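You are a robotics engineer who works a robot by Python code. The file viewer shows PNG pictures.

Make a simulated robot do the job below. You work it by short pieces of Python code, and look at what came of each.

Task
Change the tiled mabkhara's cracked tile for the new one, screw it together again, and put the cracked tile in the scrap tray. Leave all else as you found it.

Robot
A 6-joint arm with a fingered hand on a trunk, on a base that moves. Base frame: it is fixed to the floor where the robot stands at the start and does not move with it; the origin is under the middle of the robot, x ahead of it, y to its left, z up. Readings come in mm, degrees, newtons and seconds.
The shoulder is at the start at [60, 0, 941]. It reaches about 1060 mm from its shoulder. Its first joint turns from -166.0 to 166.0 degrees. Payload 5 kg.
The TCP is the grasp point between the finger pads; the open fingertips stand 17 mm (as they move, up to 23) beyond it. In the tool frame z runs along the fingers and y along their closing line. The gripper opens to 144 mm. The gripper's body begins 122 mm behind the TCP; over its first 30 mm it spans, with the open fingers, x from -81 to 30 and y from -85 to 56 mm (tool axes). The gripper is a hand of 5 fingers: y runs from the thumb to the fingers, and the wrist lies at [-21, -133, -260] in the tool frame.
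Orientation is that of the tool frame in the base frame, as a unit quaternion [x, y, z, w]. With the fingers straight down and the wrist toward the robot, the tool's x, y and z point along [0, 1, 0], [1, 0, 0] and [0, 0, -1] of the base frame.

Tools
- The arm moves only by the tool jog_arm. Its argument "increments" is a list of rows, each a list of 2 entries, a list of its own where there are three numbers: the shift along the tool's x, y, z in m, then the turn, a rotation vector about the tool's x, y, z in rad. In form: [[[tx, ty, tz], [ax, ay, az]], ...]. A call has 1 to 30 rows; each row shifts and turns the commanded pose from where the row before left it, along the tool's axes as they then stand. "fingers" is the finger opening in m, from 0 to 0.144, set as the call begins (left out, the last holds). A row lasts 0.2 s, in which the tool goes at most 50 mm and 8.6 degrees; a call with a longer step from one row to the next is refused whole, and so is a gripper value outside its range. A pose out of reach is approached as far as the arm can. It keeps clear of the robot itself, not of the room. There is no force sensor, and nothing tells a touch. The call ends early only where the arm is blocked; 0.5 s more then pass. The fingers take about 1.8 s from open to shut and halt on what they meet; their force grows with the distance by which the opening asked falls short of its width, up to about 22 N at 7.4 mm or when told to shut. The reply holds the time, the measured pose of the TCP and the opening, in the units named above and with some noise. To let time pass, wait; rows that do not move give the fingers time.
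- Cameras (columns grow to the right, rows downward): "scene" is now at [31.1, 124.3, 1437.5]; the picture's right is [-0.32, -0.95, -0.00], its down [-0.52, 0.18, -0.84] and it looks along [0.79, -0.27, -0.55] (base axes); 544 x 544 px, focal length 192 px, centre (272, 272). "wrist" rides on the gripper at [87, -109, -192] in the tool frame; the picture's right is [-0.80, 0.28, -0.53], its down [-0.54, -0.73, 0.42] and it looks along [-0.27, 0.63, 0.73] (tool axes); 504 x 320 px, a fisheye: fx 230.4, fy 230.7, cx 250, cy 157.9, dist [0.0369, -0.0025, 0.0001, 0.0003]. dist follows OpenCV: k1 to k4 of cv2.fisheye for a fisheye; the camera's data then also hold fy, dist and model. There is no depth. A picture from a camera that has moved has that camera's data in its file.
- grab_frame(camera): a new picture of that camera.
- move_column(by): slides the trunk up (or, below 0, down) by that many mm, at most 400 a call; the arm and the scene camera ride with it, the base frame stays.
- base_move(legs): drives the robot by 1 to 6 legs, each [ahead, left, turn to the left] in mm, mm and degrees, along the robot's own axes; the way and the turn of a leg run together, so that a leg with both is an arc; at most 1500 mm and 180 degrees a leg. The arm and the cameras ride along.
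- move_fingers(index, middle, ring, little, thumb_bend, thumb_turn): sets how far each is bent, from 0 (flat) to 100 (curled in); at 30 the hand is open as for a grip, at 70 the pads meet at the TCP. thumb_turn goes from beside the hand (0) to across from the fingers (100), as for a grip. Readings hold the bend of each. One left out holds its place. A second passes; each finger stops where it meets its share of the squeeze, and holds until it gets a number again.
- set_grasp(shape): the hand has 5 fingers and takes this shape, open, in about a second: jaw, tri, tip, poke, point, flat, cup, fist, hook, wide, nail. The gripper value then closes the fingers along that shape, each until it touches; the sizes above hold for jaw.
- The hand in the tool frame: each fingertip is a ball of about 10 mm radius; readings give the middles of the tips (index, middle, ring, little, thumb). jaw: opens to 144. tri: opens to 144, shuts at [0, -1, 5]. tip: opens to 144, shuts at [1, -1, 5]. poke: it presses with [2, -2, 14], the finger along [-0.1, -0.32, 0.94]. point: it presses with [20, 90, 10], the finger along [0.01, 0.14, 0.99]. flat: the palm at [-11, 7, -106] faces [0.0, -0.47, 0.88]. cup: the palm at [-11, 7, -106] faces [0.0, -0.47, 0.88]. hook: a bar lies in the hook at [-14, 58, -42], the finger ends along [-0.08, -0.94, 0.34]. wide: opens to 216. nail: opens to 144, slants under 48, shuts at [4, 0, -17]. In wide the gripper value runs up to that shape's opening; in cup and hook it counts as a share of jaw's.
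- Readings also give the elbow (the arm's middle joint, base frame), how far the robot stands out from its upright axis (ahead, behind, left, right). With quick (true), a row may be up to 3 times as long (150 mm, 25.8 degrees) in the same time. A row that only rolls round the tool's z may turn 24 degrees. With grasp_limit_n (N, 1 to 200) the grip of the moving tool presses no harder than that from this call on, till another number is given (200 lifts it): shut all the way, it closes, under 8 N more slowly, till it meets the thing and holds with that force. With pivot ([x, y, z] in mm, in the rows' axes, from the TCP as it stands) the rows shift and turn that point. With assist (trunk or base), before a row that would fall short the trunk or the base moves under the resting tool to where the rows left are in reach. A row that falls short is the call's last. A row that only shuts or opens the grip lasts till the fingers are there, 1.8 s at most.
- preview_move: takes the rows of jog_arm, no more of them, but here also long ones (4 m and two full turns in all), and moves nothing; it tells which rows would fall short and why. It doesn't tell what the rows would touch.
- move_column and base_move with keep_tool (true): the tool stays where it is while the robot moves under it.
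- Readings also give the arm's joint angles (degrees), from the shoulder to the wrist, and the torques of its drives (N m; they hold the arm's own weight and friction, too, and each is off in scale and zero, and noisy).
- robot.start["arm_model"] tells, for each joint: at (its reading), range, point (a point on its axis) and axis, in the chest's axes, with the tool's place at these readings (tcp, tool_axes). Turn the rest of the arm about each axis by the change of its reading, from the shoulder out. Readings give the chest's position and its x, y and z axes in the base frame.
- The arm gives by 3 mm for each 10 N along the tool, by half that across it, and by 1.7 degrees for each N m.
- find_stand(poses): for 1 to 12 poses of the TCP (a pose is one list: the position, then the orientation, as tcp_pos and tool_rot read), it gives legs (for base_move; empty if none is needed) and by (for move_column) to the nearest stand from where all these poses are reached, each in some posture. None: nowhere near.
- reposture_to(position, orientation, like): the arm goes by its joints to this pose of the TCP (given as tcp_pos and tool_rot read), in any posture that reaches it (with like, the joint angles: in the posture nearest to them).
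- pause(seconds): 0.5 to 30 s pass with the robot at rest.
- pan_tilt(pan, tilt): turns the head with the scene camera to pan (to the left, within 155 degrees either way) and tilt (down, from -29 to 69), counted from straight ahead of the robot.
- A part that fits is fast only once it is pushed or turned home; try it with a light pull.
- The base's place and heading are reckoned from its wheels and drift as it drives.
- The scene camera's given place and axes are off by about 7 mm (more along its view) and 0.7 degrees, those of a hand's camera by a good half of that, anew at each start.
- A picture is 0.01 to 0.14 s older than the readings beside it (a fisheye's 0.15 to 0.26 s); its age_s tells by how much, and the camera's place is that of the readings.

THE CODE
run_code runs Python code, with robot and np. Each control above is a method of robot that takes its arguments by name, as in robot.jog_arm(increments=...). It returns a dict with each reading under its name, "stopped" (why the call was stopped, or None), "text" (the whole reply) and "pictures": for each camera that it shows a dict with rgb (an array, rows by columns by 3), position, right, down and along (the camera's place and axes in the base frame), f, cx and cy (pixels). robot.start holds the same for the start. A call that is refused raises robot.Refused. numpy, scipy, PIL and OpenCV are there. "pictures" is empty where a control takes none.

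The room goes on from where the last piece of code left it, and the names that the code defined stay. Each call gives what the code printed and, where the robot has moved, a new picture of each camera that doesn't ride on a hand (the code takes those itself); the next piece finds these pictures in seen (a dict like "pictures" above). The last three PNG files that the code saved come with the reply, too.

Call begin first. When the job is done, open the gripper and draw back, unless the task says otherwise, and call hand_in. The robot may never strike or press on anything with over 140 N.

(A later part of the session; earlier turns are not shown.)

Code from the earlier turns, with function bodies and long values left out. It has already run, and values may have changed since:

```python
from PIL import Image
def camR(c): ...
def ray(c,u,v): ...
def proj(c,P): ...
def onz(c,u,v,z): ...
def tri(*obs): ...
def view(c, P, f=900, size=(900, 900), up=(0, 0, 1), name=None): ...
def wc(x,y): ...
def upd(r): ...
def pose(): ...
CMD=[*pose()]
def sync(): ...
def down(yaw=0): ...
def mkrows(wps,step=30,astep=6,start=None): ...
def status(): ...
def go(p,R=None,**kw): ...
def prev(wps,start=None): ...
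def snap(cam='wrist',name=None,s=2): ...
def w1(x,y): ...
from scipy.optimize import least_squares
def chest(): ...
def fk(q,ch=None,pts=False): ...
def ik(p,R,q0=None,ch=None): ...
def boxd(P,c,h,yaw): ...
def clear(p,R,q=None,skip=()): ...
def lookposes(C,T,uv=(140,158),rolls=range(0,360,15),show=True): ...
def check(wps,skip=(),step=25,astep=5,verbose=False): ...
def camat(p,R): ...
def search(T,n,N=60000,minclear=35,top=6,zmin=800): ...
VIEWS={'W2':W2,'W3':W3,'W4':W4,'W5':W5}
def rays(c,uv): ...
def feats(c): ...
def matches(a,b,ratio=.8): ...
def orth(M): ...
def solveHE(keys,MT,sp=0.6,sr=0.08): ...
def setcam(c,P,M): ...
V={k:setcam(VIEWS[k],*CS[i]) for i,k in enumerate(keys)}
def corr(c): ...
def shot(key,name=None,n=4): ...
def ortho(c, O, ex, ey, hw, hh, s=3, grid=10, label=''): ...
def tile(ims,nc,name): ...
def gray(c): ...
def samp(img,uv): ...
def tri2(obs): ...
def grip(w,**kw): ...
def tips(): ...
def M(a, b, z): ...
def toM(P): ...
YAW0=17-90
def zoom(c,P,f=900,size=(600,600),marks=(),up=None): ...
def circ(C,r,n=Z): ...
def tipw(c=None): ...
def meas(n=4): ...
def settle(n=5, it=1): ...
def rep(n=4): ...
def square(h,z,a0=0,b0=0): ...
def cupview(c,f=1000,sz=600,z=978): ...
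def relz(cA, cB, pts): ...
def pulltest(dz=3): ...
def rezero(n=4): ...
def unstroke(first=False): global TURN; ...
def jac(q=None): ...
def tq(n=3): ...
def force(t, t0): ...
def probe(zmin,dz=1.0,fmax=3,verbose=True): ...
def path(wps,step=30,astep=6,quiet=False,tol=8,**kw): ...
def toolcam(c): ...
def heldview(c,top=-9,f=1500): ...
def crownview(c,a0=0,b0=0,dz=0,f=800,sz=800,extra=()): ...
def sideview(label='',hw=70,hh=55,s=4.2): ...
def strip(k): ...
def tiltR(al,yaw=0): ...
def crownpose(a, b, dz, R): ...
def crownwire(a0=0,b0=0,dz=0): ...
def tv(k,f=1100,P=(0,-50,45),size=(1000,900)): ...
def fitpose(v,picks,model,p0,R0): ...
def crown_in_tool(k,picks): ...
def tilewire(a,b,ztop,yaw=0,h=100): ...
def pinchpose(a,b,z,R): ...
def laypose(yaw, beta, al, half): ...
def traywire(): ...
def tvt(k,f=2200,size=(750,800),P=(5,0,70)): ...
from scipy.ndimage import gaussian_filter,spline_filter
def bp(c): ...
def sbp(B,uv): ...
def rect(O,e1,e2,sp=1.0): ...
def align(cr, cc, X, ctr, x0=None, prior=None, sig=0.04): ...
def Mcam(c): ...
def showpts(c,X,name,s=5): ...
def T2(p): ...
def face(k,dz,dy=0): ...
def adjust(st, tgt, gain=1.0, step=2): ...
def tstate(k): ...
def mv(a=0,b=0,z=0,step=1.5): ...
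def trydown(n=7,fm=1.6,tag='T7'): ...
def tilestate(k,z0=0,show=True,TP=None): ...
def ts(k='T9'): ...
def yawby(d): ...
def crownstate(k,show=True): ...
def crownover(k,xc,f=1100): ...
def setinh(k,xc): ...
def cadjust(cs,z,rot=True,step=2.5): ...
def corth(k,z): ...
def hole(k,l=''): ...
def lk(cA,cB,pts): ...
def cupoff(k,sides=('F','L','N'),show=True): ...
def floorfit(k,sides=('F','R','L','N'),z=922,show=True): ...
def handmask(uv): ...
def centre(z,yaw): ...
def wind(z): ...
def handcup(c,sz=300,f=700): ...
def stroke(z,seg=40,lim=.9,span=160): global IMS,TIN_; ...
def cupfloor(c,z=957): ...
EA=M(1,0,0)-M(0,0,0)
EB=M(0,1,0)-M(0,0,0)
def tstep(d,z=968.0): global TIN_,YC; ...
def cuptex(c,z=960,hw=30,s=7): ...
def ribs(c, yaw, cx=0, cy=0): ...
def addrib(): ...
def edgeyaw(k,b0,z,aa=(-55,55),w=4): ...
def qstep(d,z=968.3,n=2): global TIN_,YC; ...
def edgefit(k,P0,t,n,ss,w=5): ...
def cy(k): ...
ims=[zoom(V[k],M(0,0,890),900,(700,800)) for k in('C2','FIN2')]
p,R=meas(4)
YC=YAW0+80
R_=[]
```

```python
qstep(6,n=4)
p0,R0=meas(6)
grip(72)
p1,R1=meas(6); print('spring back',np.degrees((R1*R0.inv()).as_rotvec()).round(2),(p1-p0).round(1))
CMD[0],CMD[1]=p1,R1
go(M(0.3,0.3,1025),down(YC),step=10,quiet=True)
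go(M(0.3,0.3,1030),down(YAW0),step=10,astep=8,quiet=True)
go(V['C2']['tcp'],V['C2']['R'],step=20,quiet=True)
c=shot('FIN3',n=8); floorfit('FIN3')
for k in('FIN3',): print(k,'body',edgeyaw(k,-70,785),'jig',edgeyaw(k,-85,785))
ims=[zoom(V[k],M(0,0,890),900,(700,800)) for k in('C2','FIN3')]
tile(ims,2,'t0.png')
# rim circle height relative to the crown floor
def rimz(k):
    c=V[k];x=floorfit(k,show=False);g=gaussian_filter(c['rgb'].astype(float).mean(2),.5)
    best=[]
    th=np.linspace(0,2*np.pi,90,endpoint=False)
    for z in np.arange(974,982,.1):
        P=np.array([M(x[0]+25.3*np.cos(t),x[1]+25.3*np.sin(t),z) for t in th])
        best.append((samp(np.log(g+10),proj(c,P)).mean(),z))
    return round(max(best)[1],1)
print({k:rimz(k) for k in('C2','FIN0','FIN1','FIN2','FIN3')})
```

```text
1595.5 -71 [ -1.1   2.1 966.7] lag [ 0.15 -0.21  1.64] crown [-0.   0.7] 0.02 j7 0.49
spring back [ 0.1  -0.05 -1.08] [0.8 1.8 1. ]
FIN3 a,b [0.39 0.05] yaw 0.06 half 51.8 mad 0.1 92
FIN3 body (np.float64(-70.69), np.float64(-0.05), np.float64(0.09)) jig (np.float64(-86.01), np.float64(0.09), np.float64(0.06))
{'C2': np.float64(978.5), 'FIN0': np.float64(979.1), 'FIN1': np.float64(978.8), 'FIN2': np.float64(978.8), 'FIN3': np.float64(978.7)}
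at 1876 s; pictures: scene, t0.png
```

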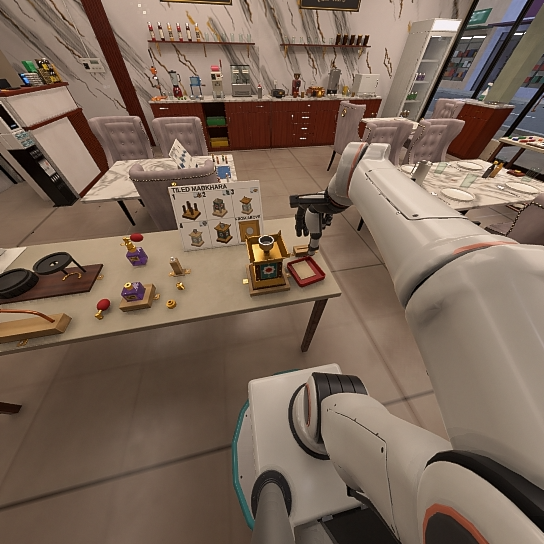

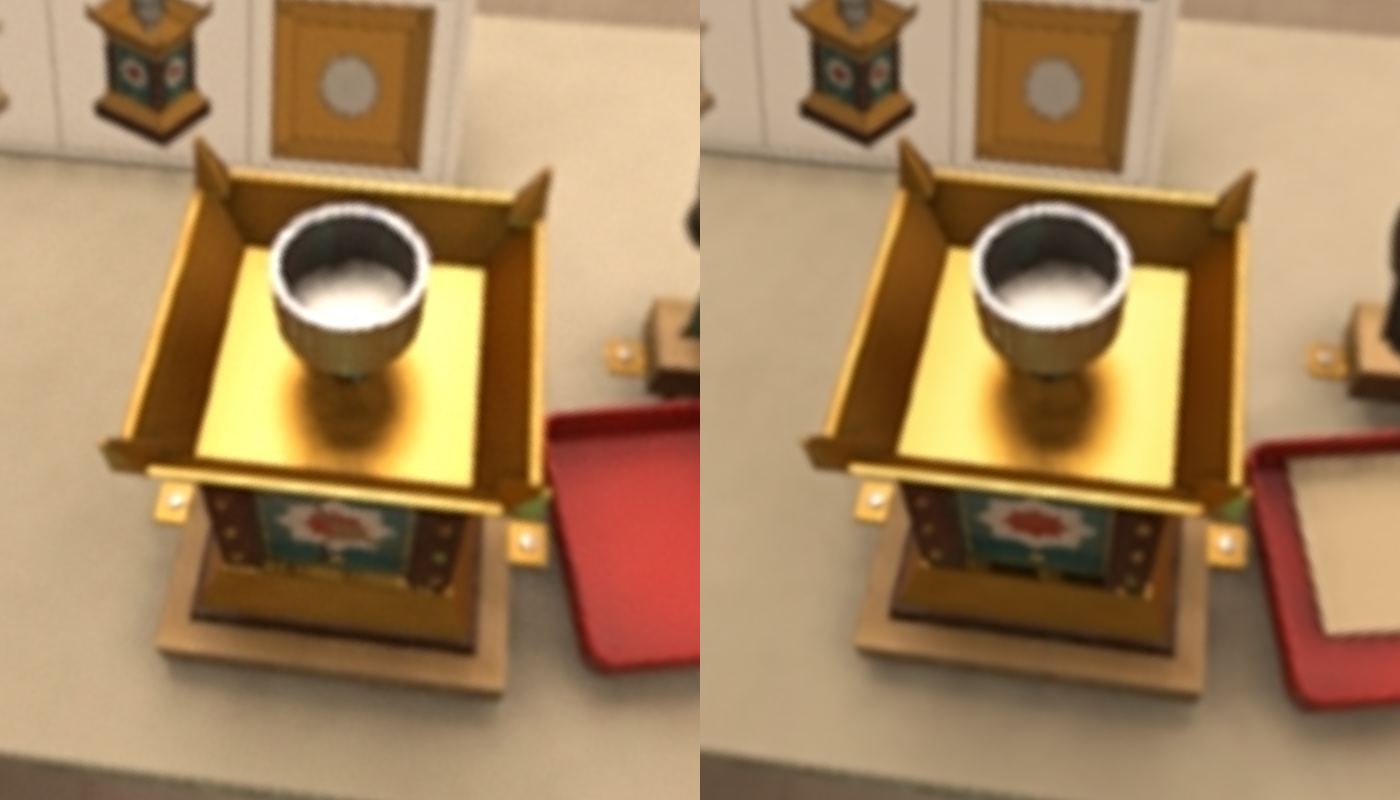

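```python
def shiftof(k0,k1,z,mask,hw=90,s=3):
    ims=[np.log(ortho(V[k],M(0,0,z),EA,EB,hw,hw,s,0).astype(np.float32).mean(2)+20) for k in(k0,k1)]
    n=ims[0].shape[0];uu,vv=np.meshgrid(np.arange(n),np.arange(n));a=(uu-n/2)/s;b=(n/2-vv)/s
    m=mask(a,b);ims=[gaussian_filter(i,2) for i in ims]
    from scipy.ndimage import map_coordinates
    def res(x):
        aa=a[m]+x[0]-x[4]*b[m];bb=b[m]+x[1]+x[4]*a[m]
        return map_coordinates(ims[1],[n/2-bb*s,aa*s+n/2],order=1)*x[2]+x[3]-ims[0][m]
    return least_squares(res,[0,0,1,0,0],loss='soft_l1',f_scale=.05,diff_step=None,x_scale=[1,1,.1,.1,.01]).x
ring=lambda a,b:(np.hypot(a,b)>21)&(np.hypot(a,b)<30)
rim=lambda a,b:(np.abs(np.maximum(np.abs(a),np.abs(b))-70)<5)&(np.minimum(np.abs(a),np.abs(b))<55)
for k in('F0','FIN0','FIN1','FIN2','FIN3'):
    s1=shiftof('C2',k,978,ring);s2=shiftof('C2',k,945,rim);cam=toM(V[k]['position'])
    print(k,(s1-s2)[:2].round(2),'dz',round((s1-s2)[1]*(cam[2]-978)/-cam[1],2))
go(M(150,-80,1100),down(YAW0),step=20,quiet=True)
grip(144)
c=shot('FIN4','t1.png',n=6)
sc=snap('scene')
Image.fromarray(zoom(sc,M(-150,20,800),700,(1100,600))).save('t0.png')
print([k for k in VIEWS][:8])
```

```text
F0 [-0.4   4.24] dz 4.39
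FIN0 [-0.04  0.76] dz 0.92
FIN1 [-0.01  0.46] dz 0.54
FIN2 [-0.23  0.24] dz 0.28
FIN3 [-0.79  0.22] dz 0.26
['W2', 'W3', 'W4', 'W5', 'C0', 'C1', 'C2', 'C3']
at 1881 s; pictures: scene, t1.png, t0.png
```

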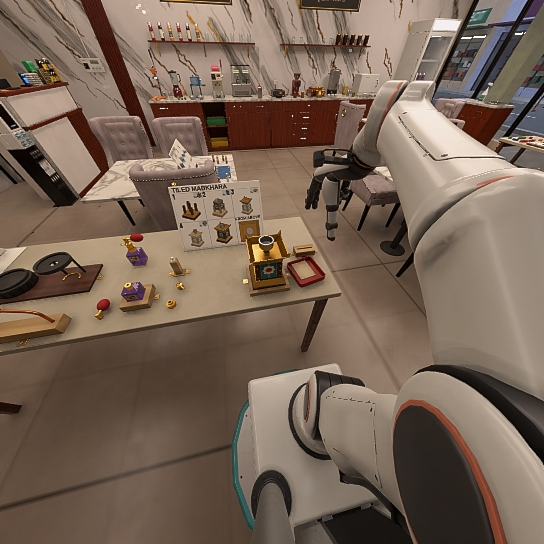

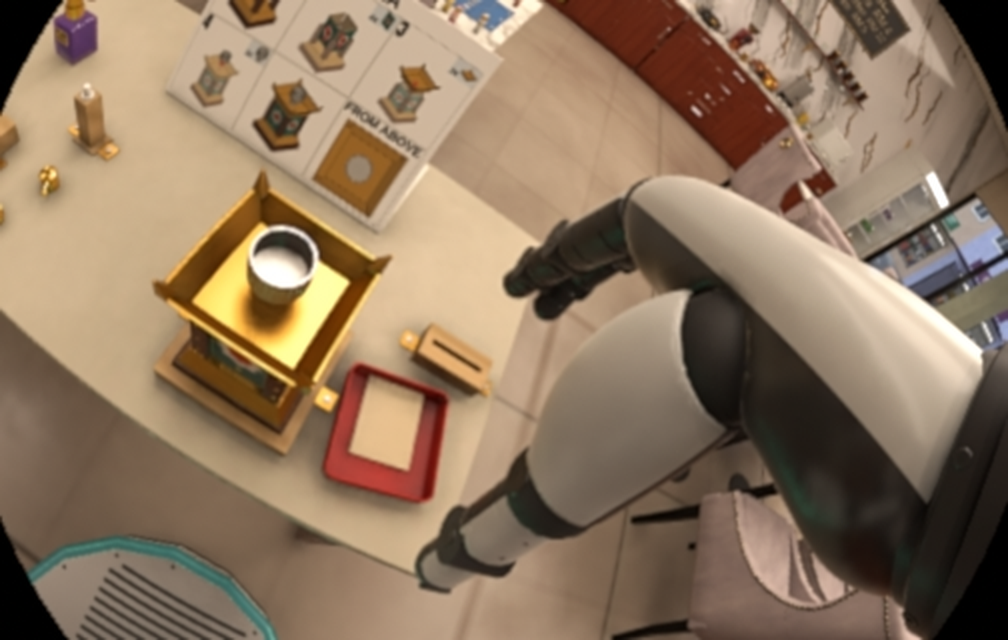

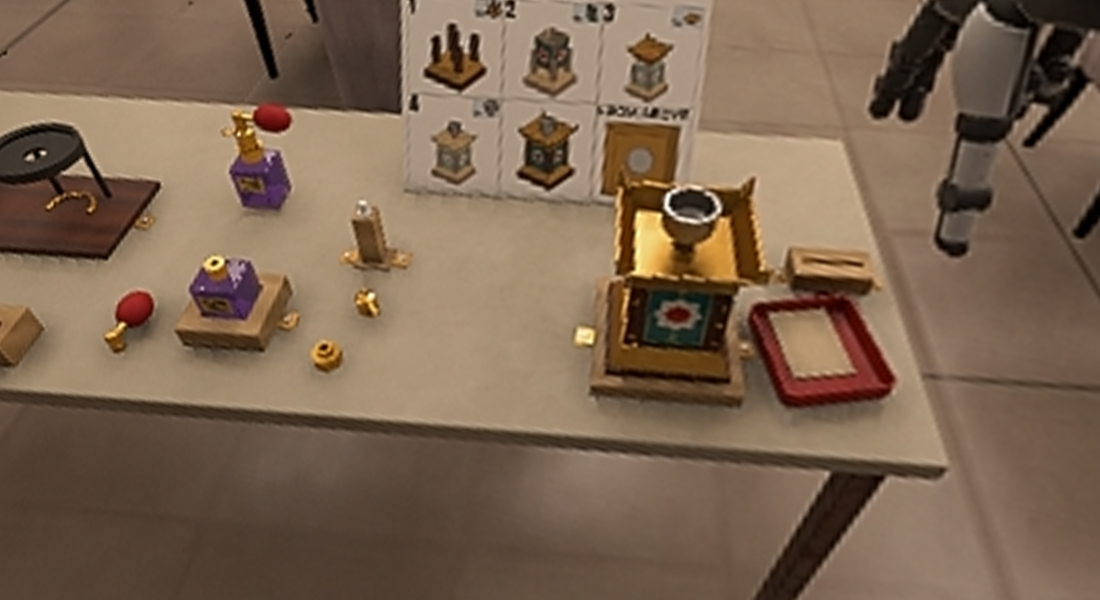

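```python
wp=[(M(100,-80,1040),down(YAW0-20)),(V['C4']['tcp'],V['C4']['R'])]
print(prev(wp+[(V['C6']['tcp'],V['C6']['R'])])['text'][:200])
path(wp,step=20,quiet=True); shot('FC4',n=10)
go(V['C6']['tcp'],V['C6']['R'],step=20,quiet=True); shot('FC6',n=10)
go(V['C4']['tcp'],V['C4']['R'],step=20,quiet=True)
go(V['C2']['tcp'],V['C2']['R'],step=20,quiet=True); shot('FC2',n=10)
A=[];y=[]
for k0,k in(('C2','FIN3'),('C2','FC2'),('C4','FC4'),('C6','FC6')):
    def vis(mask,z,k0=k0):
        def m(a,b):
            mm=mask(a,b); idx=np.argwhere(mm)
            P=M(0,0,z)+a[mm][:,None]*EA+b[mm][:,None]*EB; uv=proj(V[k0],P)
            bad=np.array([bool(handmask(u)) for u in uv]); mm[tuple(idx[bad].T)]=False
            return mm
        return m
    s1=shiftof(k0,k,978,ring);s2=shiftof(k0,k,945,vis(rim,945));cam=toM(V[k]['position']);d=(s1-s2)[:2]
    gz=-cam[:2]/(cam[2]-978);print(k,d.round(2),gz.round(2))
    A+=[[1,0,gz[0]],[0,1,gz[1]]];y+=list(d)
x=np.linalg.lstsq(np.array(A),np.array(y),rcond=None)[0];print('cup rel crown, now - start',x.round(2),(np.array(A)@x-y).round(2))
ims=[zoom(V[k],M(0,0,890),800,(500,650)) for k in('C4','FC4','C6','FC6')]
tile(ims,4,'t0.png')
```

```text
every row is in reach
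fingertips at the last pose, as now bent (base frame): [[644.0, 5.0, 1025.0], [632.0, 26.0, 1023.0], [700.0, 93.0, 1107.0], [693.0, 107.0, 1116.0], [781.0, 98.0, 1025.0]]
every row is in reach
fingertips at the last pose, as now bent (base frame): [[644.0, 5.0, 1025.0], [632.0, 26.0, 1023.0], [700.0, 93.0, 1107.0], [693.0, 107.0, 1116.0], [781.0, 98.0, 1025.0]]
FIN3 [-0.79  0.22] [-0.12  0.85]
FC2 [-0.43  0.23] [-0.11  0.86]
FC4 [-1.94  0.43] [0.19 0.39]
FC6 [-0.33  0.12] [0.67 0.16]
cup rel crown, now - start [-0.9   0.17  0.14] [-0.13  0.07 -0.48  0.06  1.07 -0.2  -0.47  0.07]
at 1891 s; pictures: scene, t0.png
```

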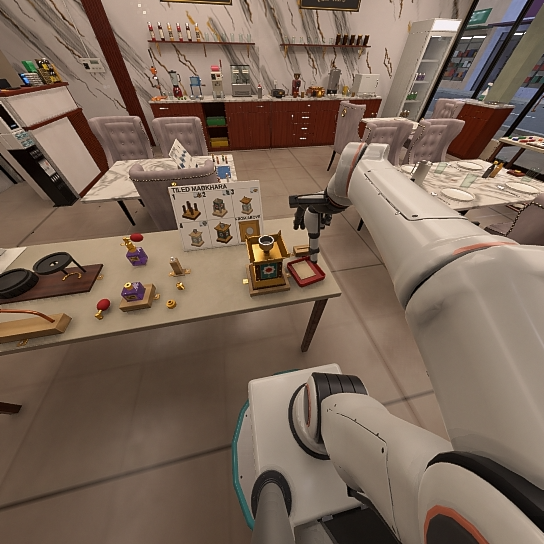

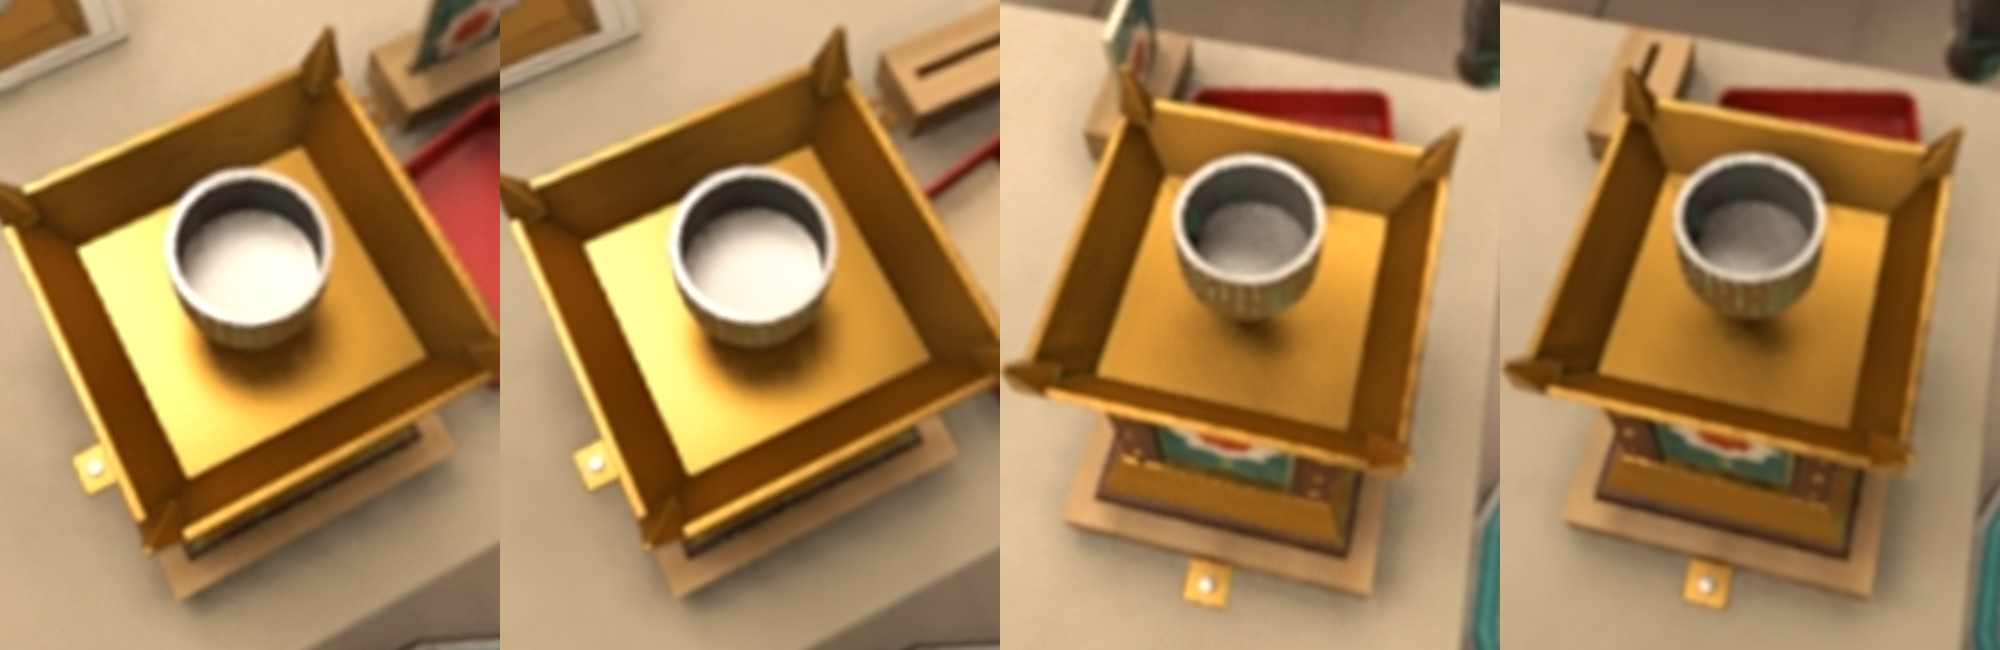

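```python
wp=[(M(170,-80,1130),down(YAW0)),(M(260,-90,1160),down(YAW0))]
t=prev(wp)['text']
path(wp if 'every row' in t else wp[:1],step=25,quiet=True)
rep(2)
sc=snap('scene')
Image.fromarray(zoom(sc,M(0,0,840),1200,(900,700))).save('t0.png')
```

```text
every row is in reach
fingertips at the last pose, as now bent (base frame): [[465.0, -106.0, 1156.0], [442.0, -113.0, 1154.0], [393.0, -32.0, 1239.0], [378.0, -35.0, 1248.0], [406.0, 48.0, 1156.0]]
M [ 260.23  -91.54 1158.15] err(a,b,z) [ 0.23 -1.54 -1.85] rot [ 0.02 -0.11 -0.32] w 141.7 tips [[12.3, 82.4, 4.4], [-12.4, 81.9, 5.7], [0.5, -82.8, 2.7]] tq [-1.49, -15.68, 1.98, -17.0, 1.59, -0.89, 0.09]
at 1894 s; pictures: scene, t0.png
```

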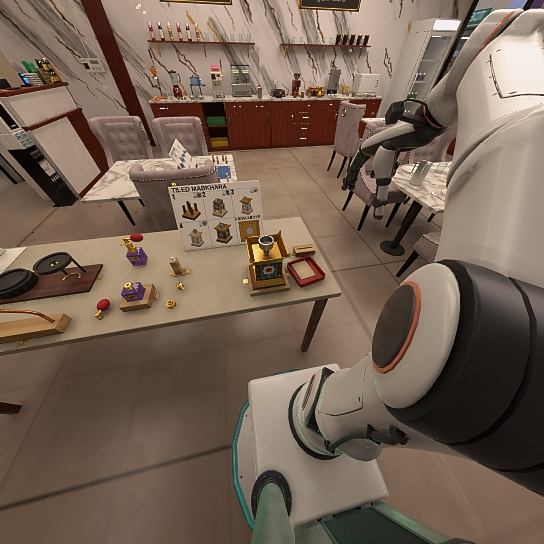

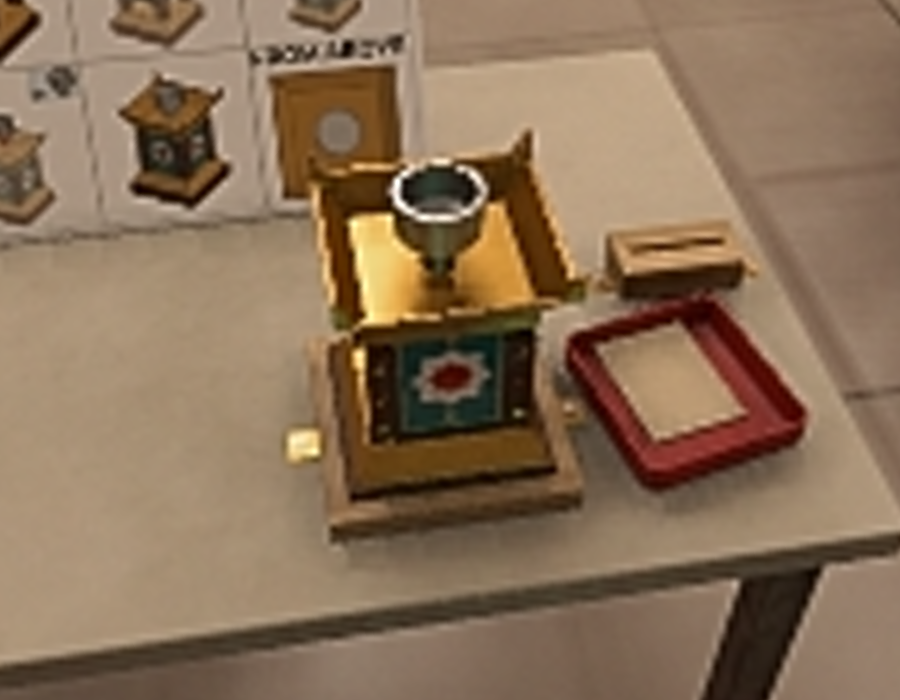

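Request:
hand_in()

```text
Handed in.
```

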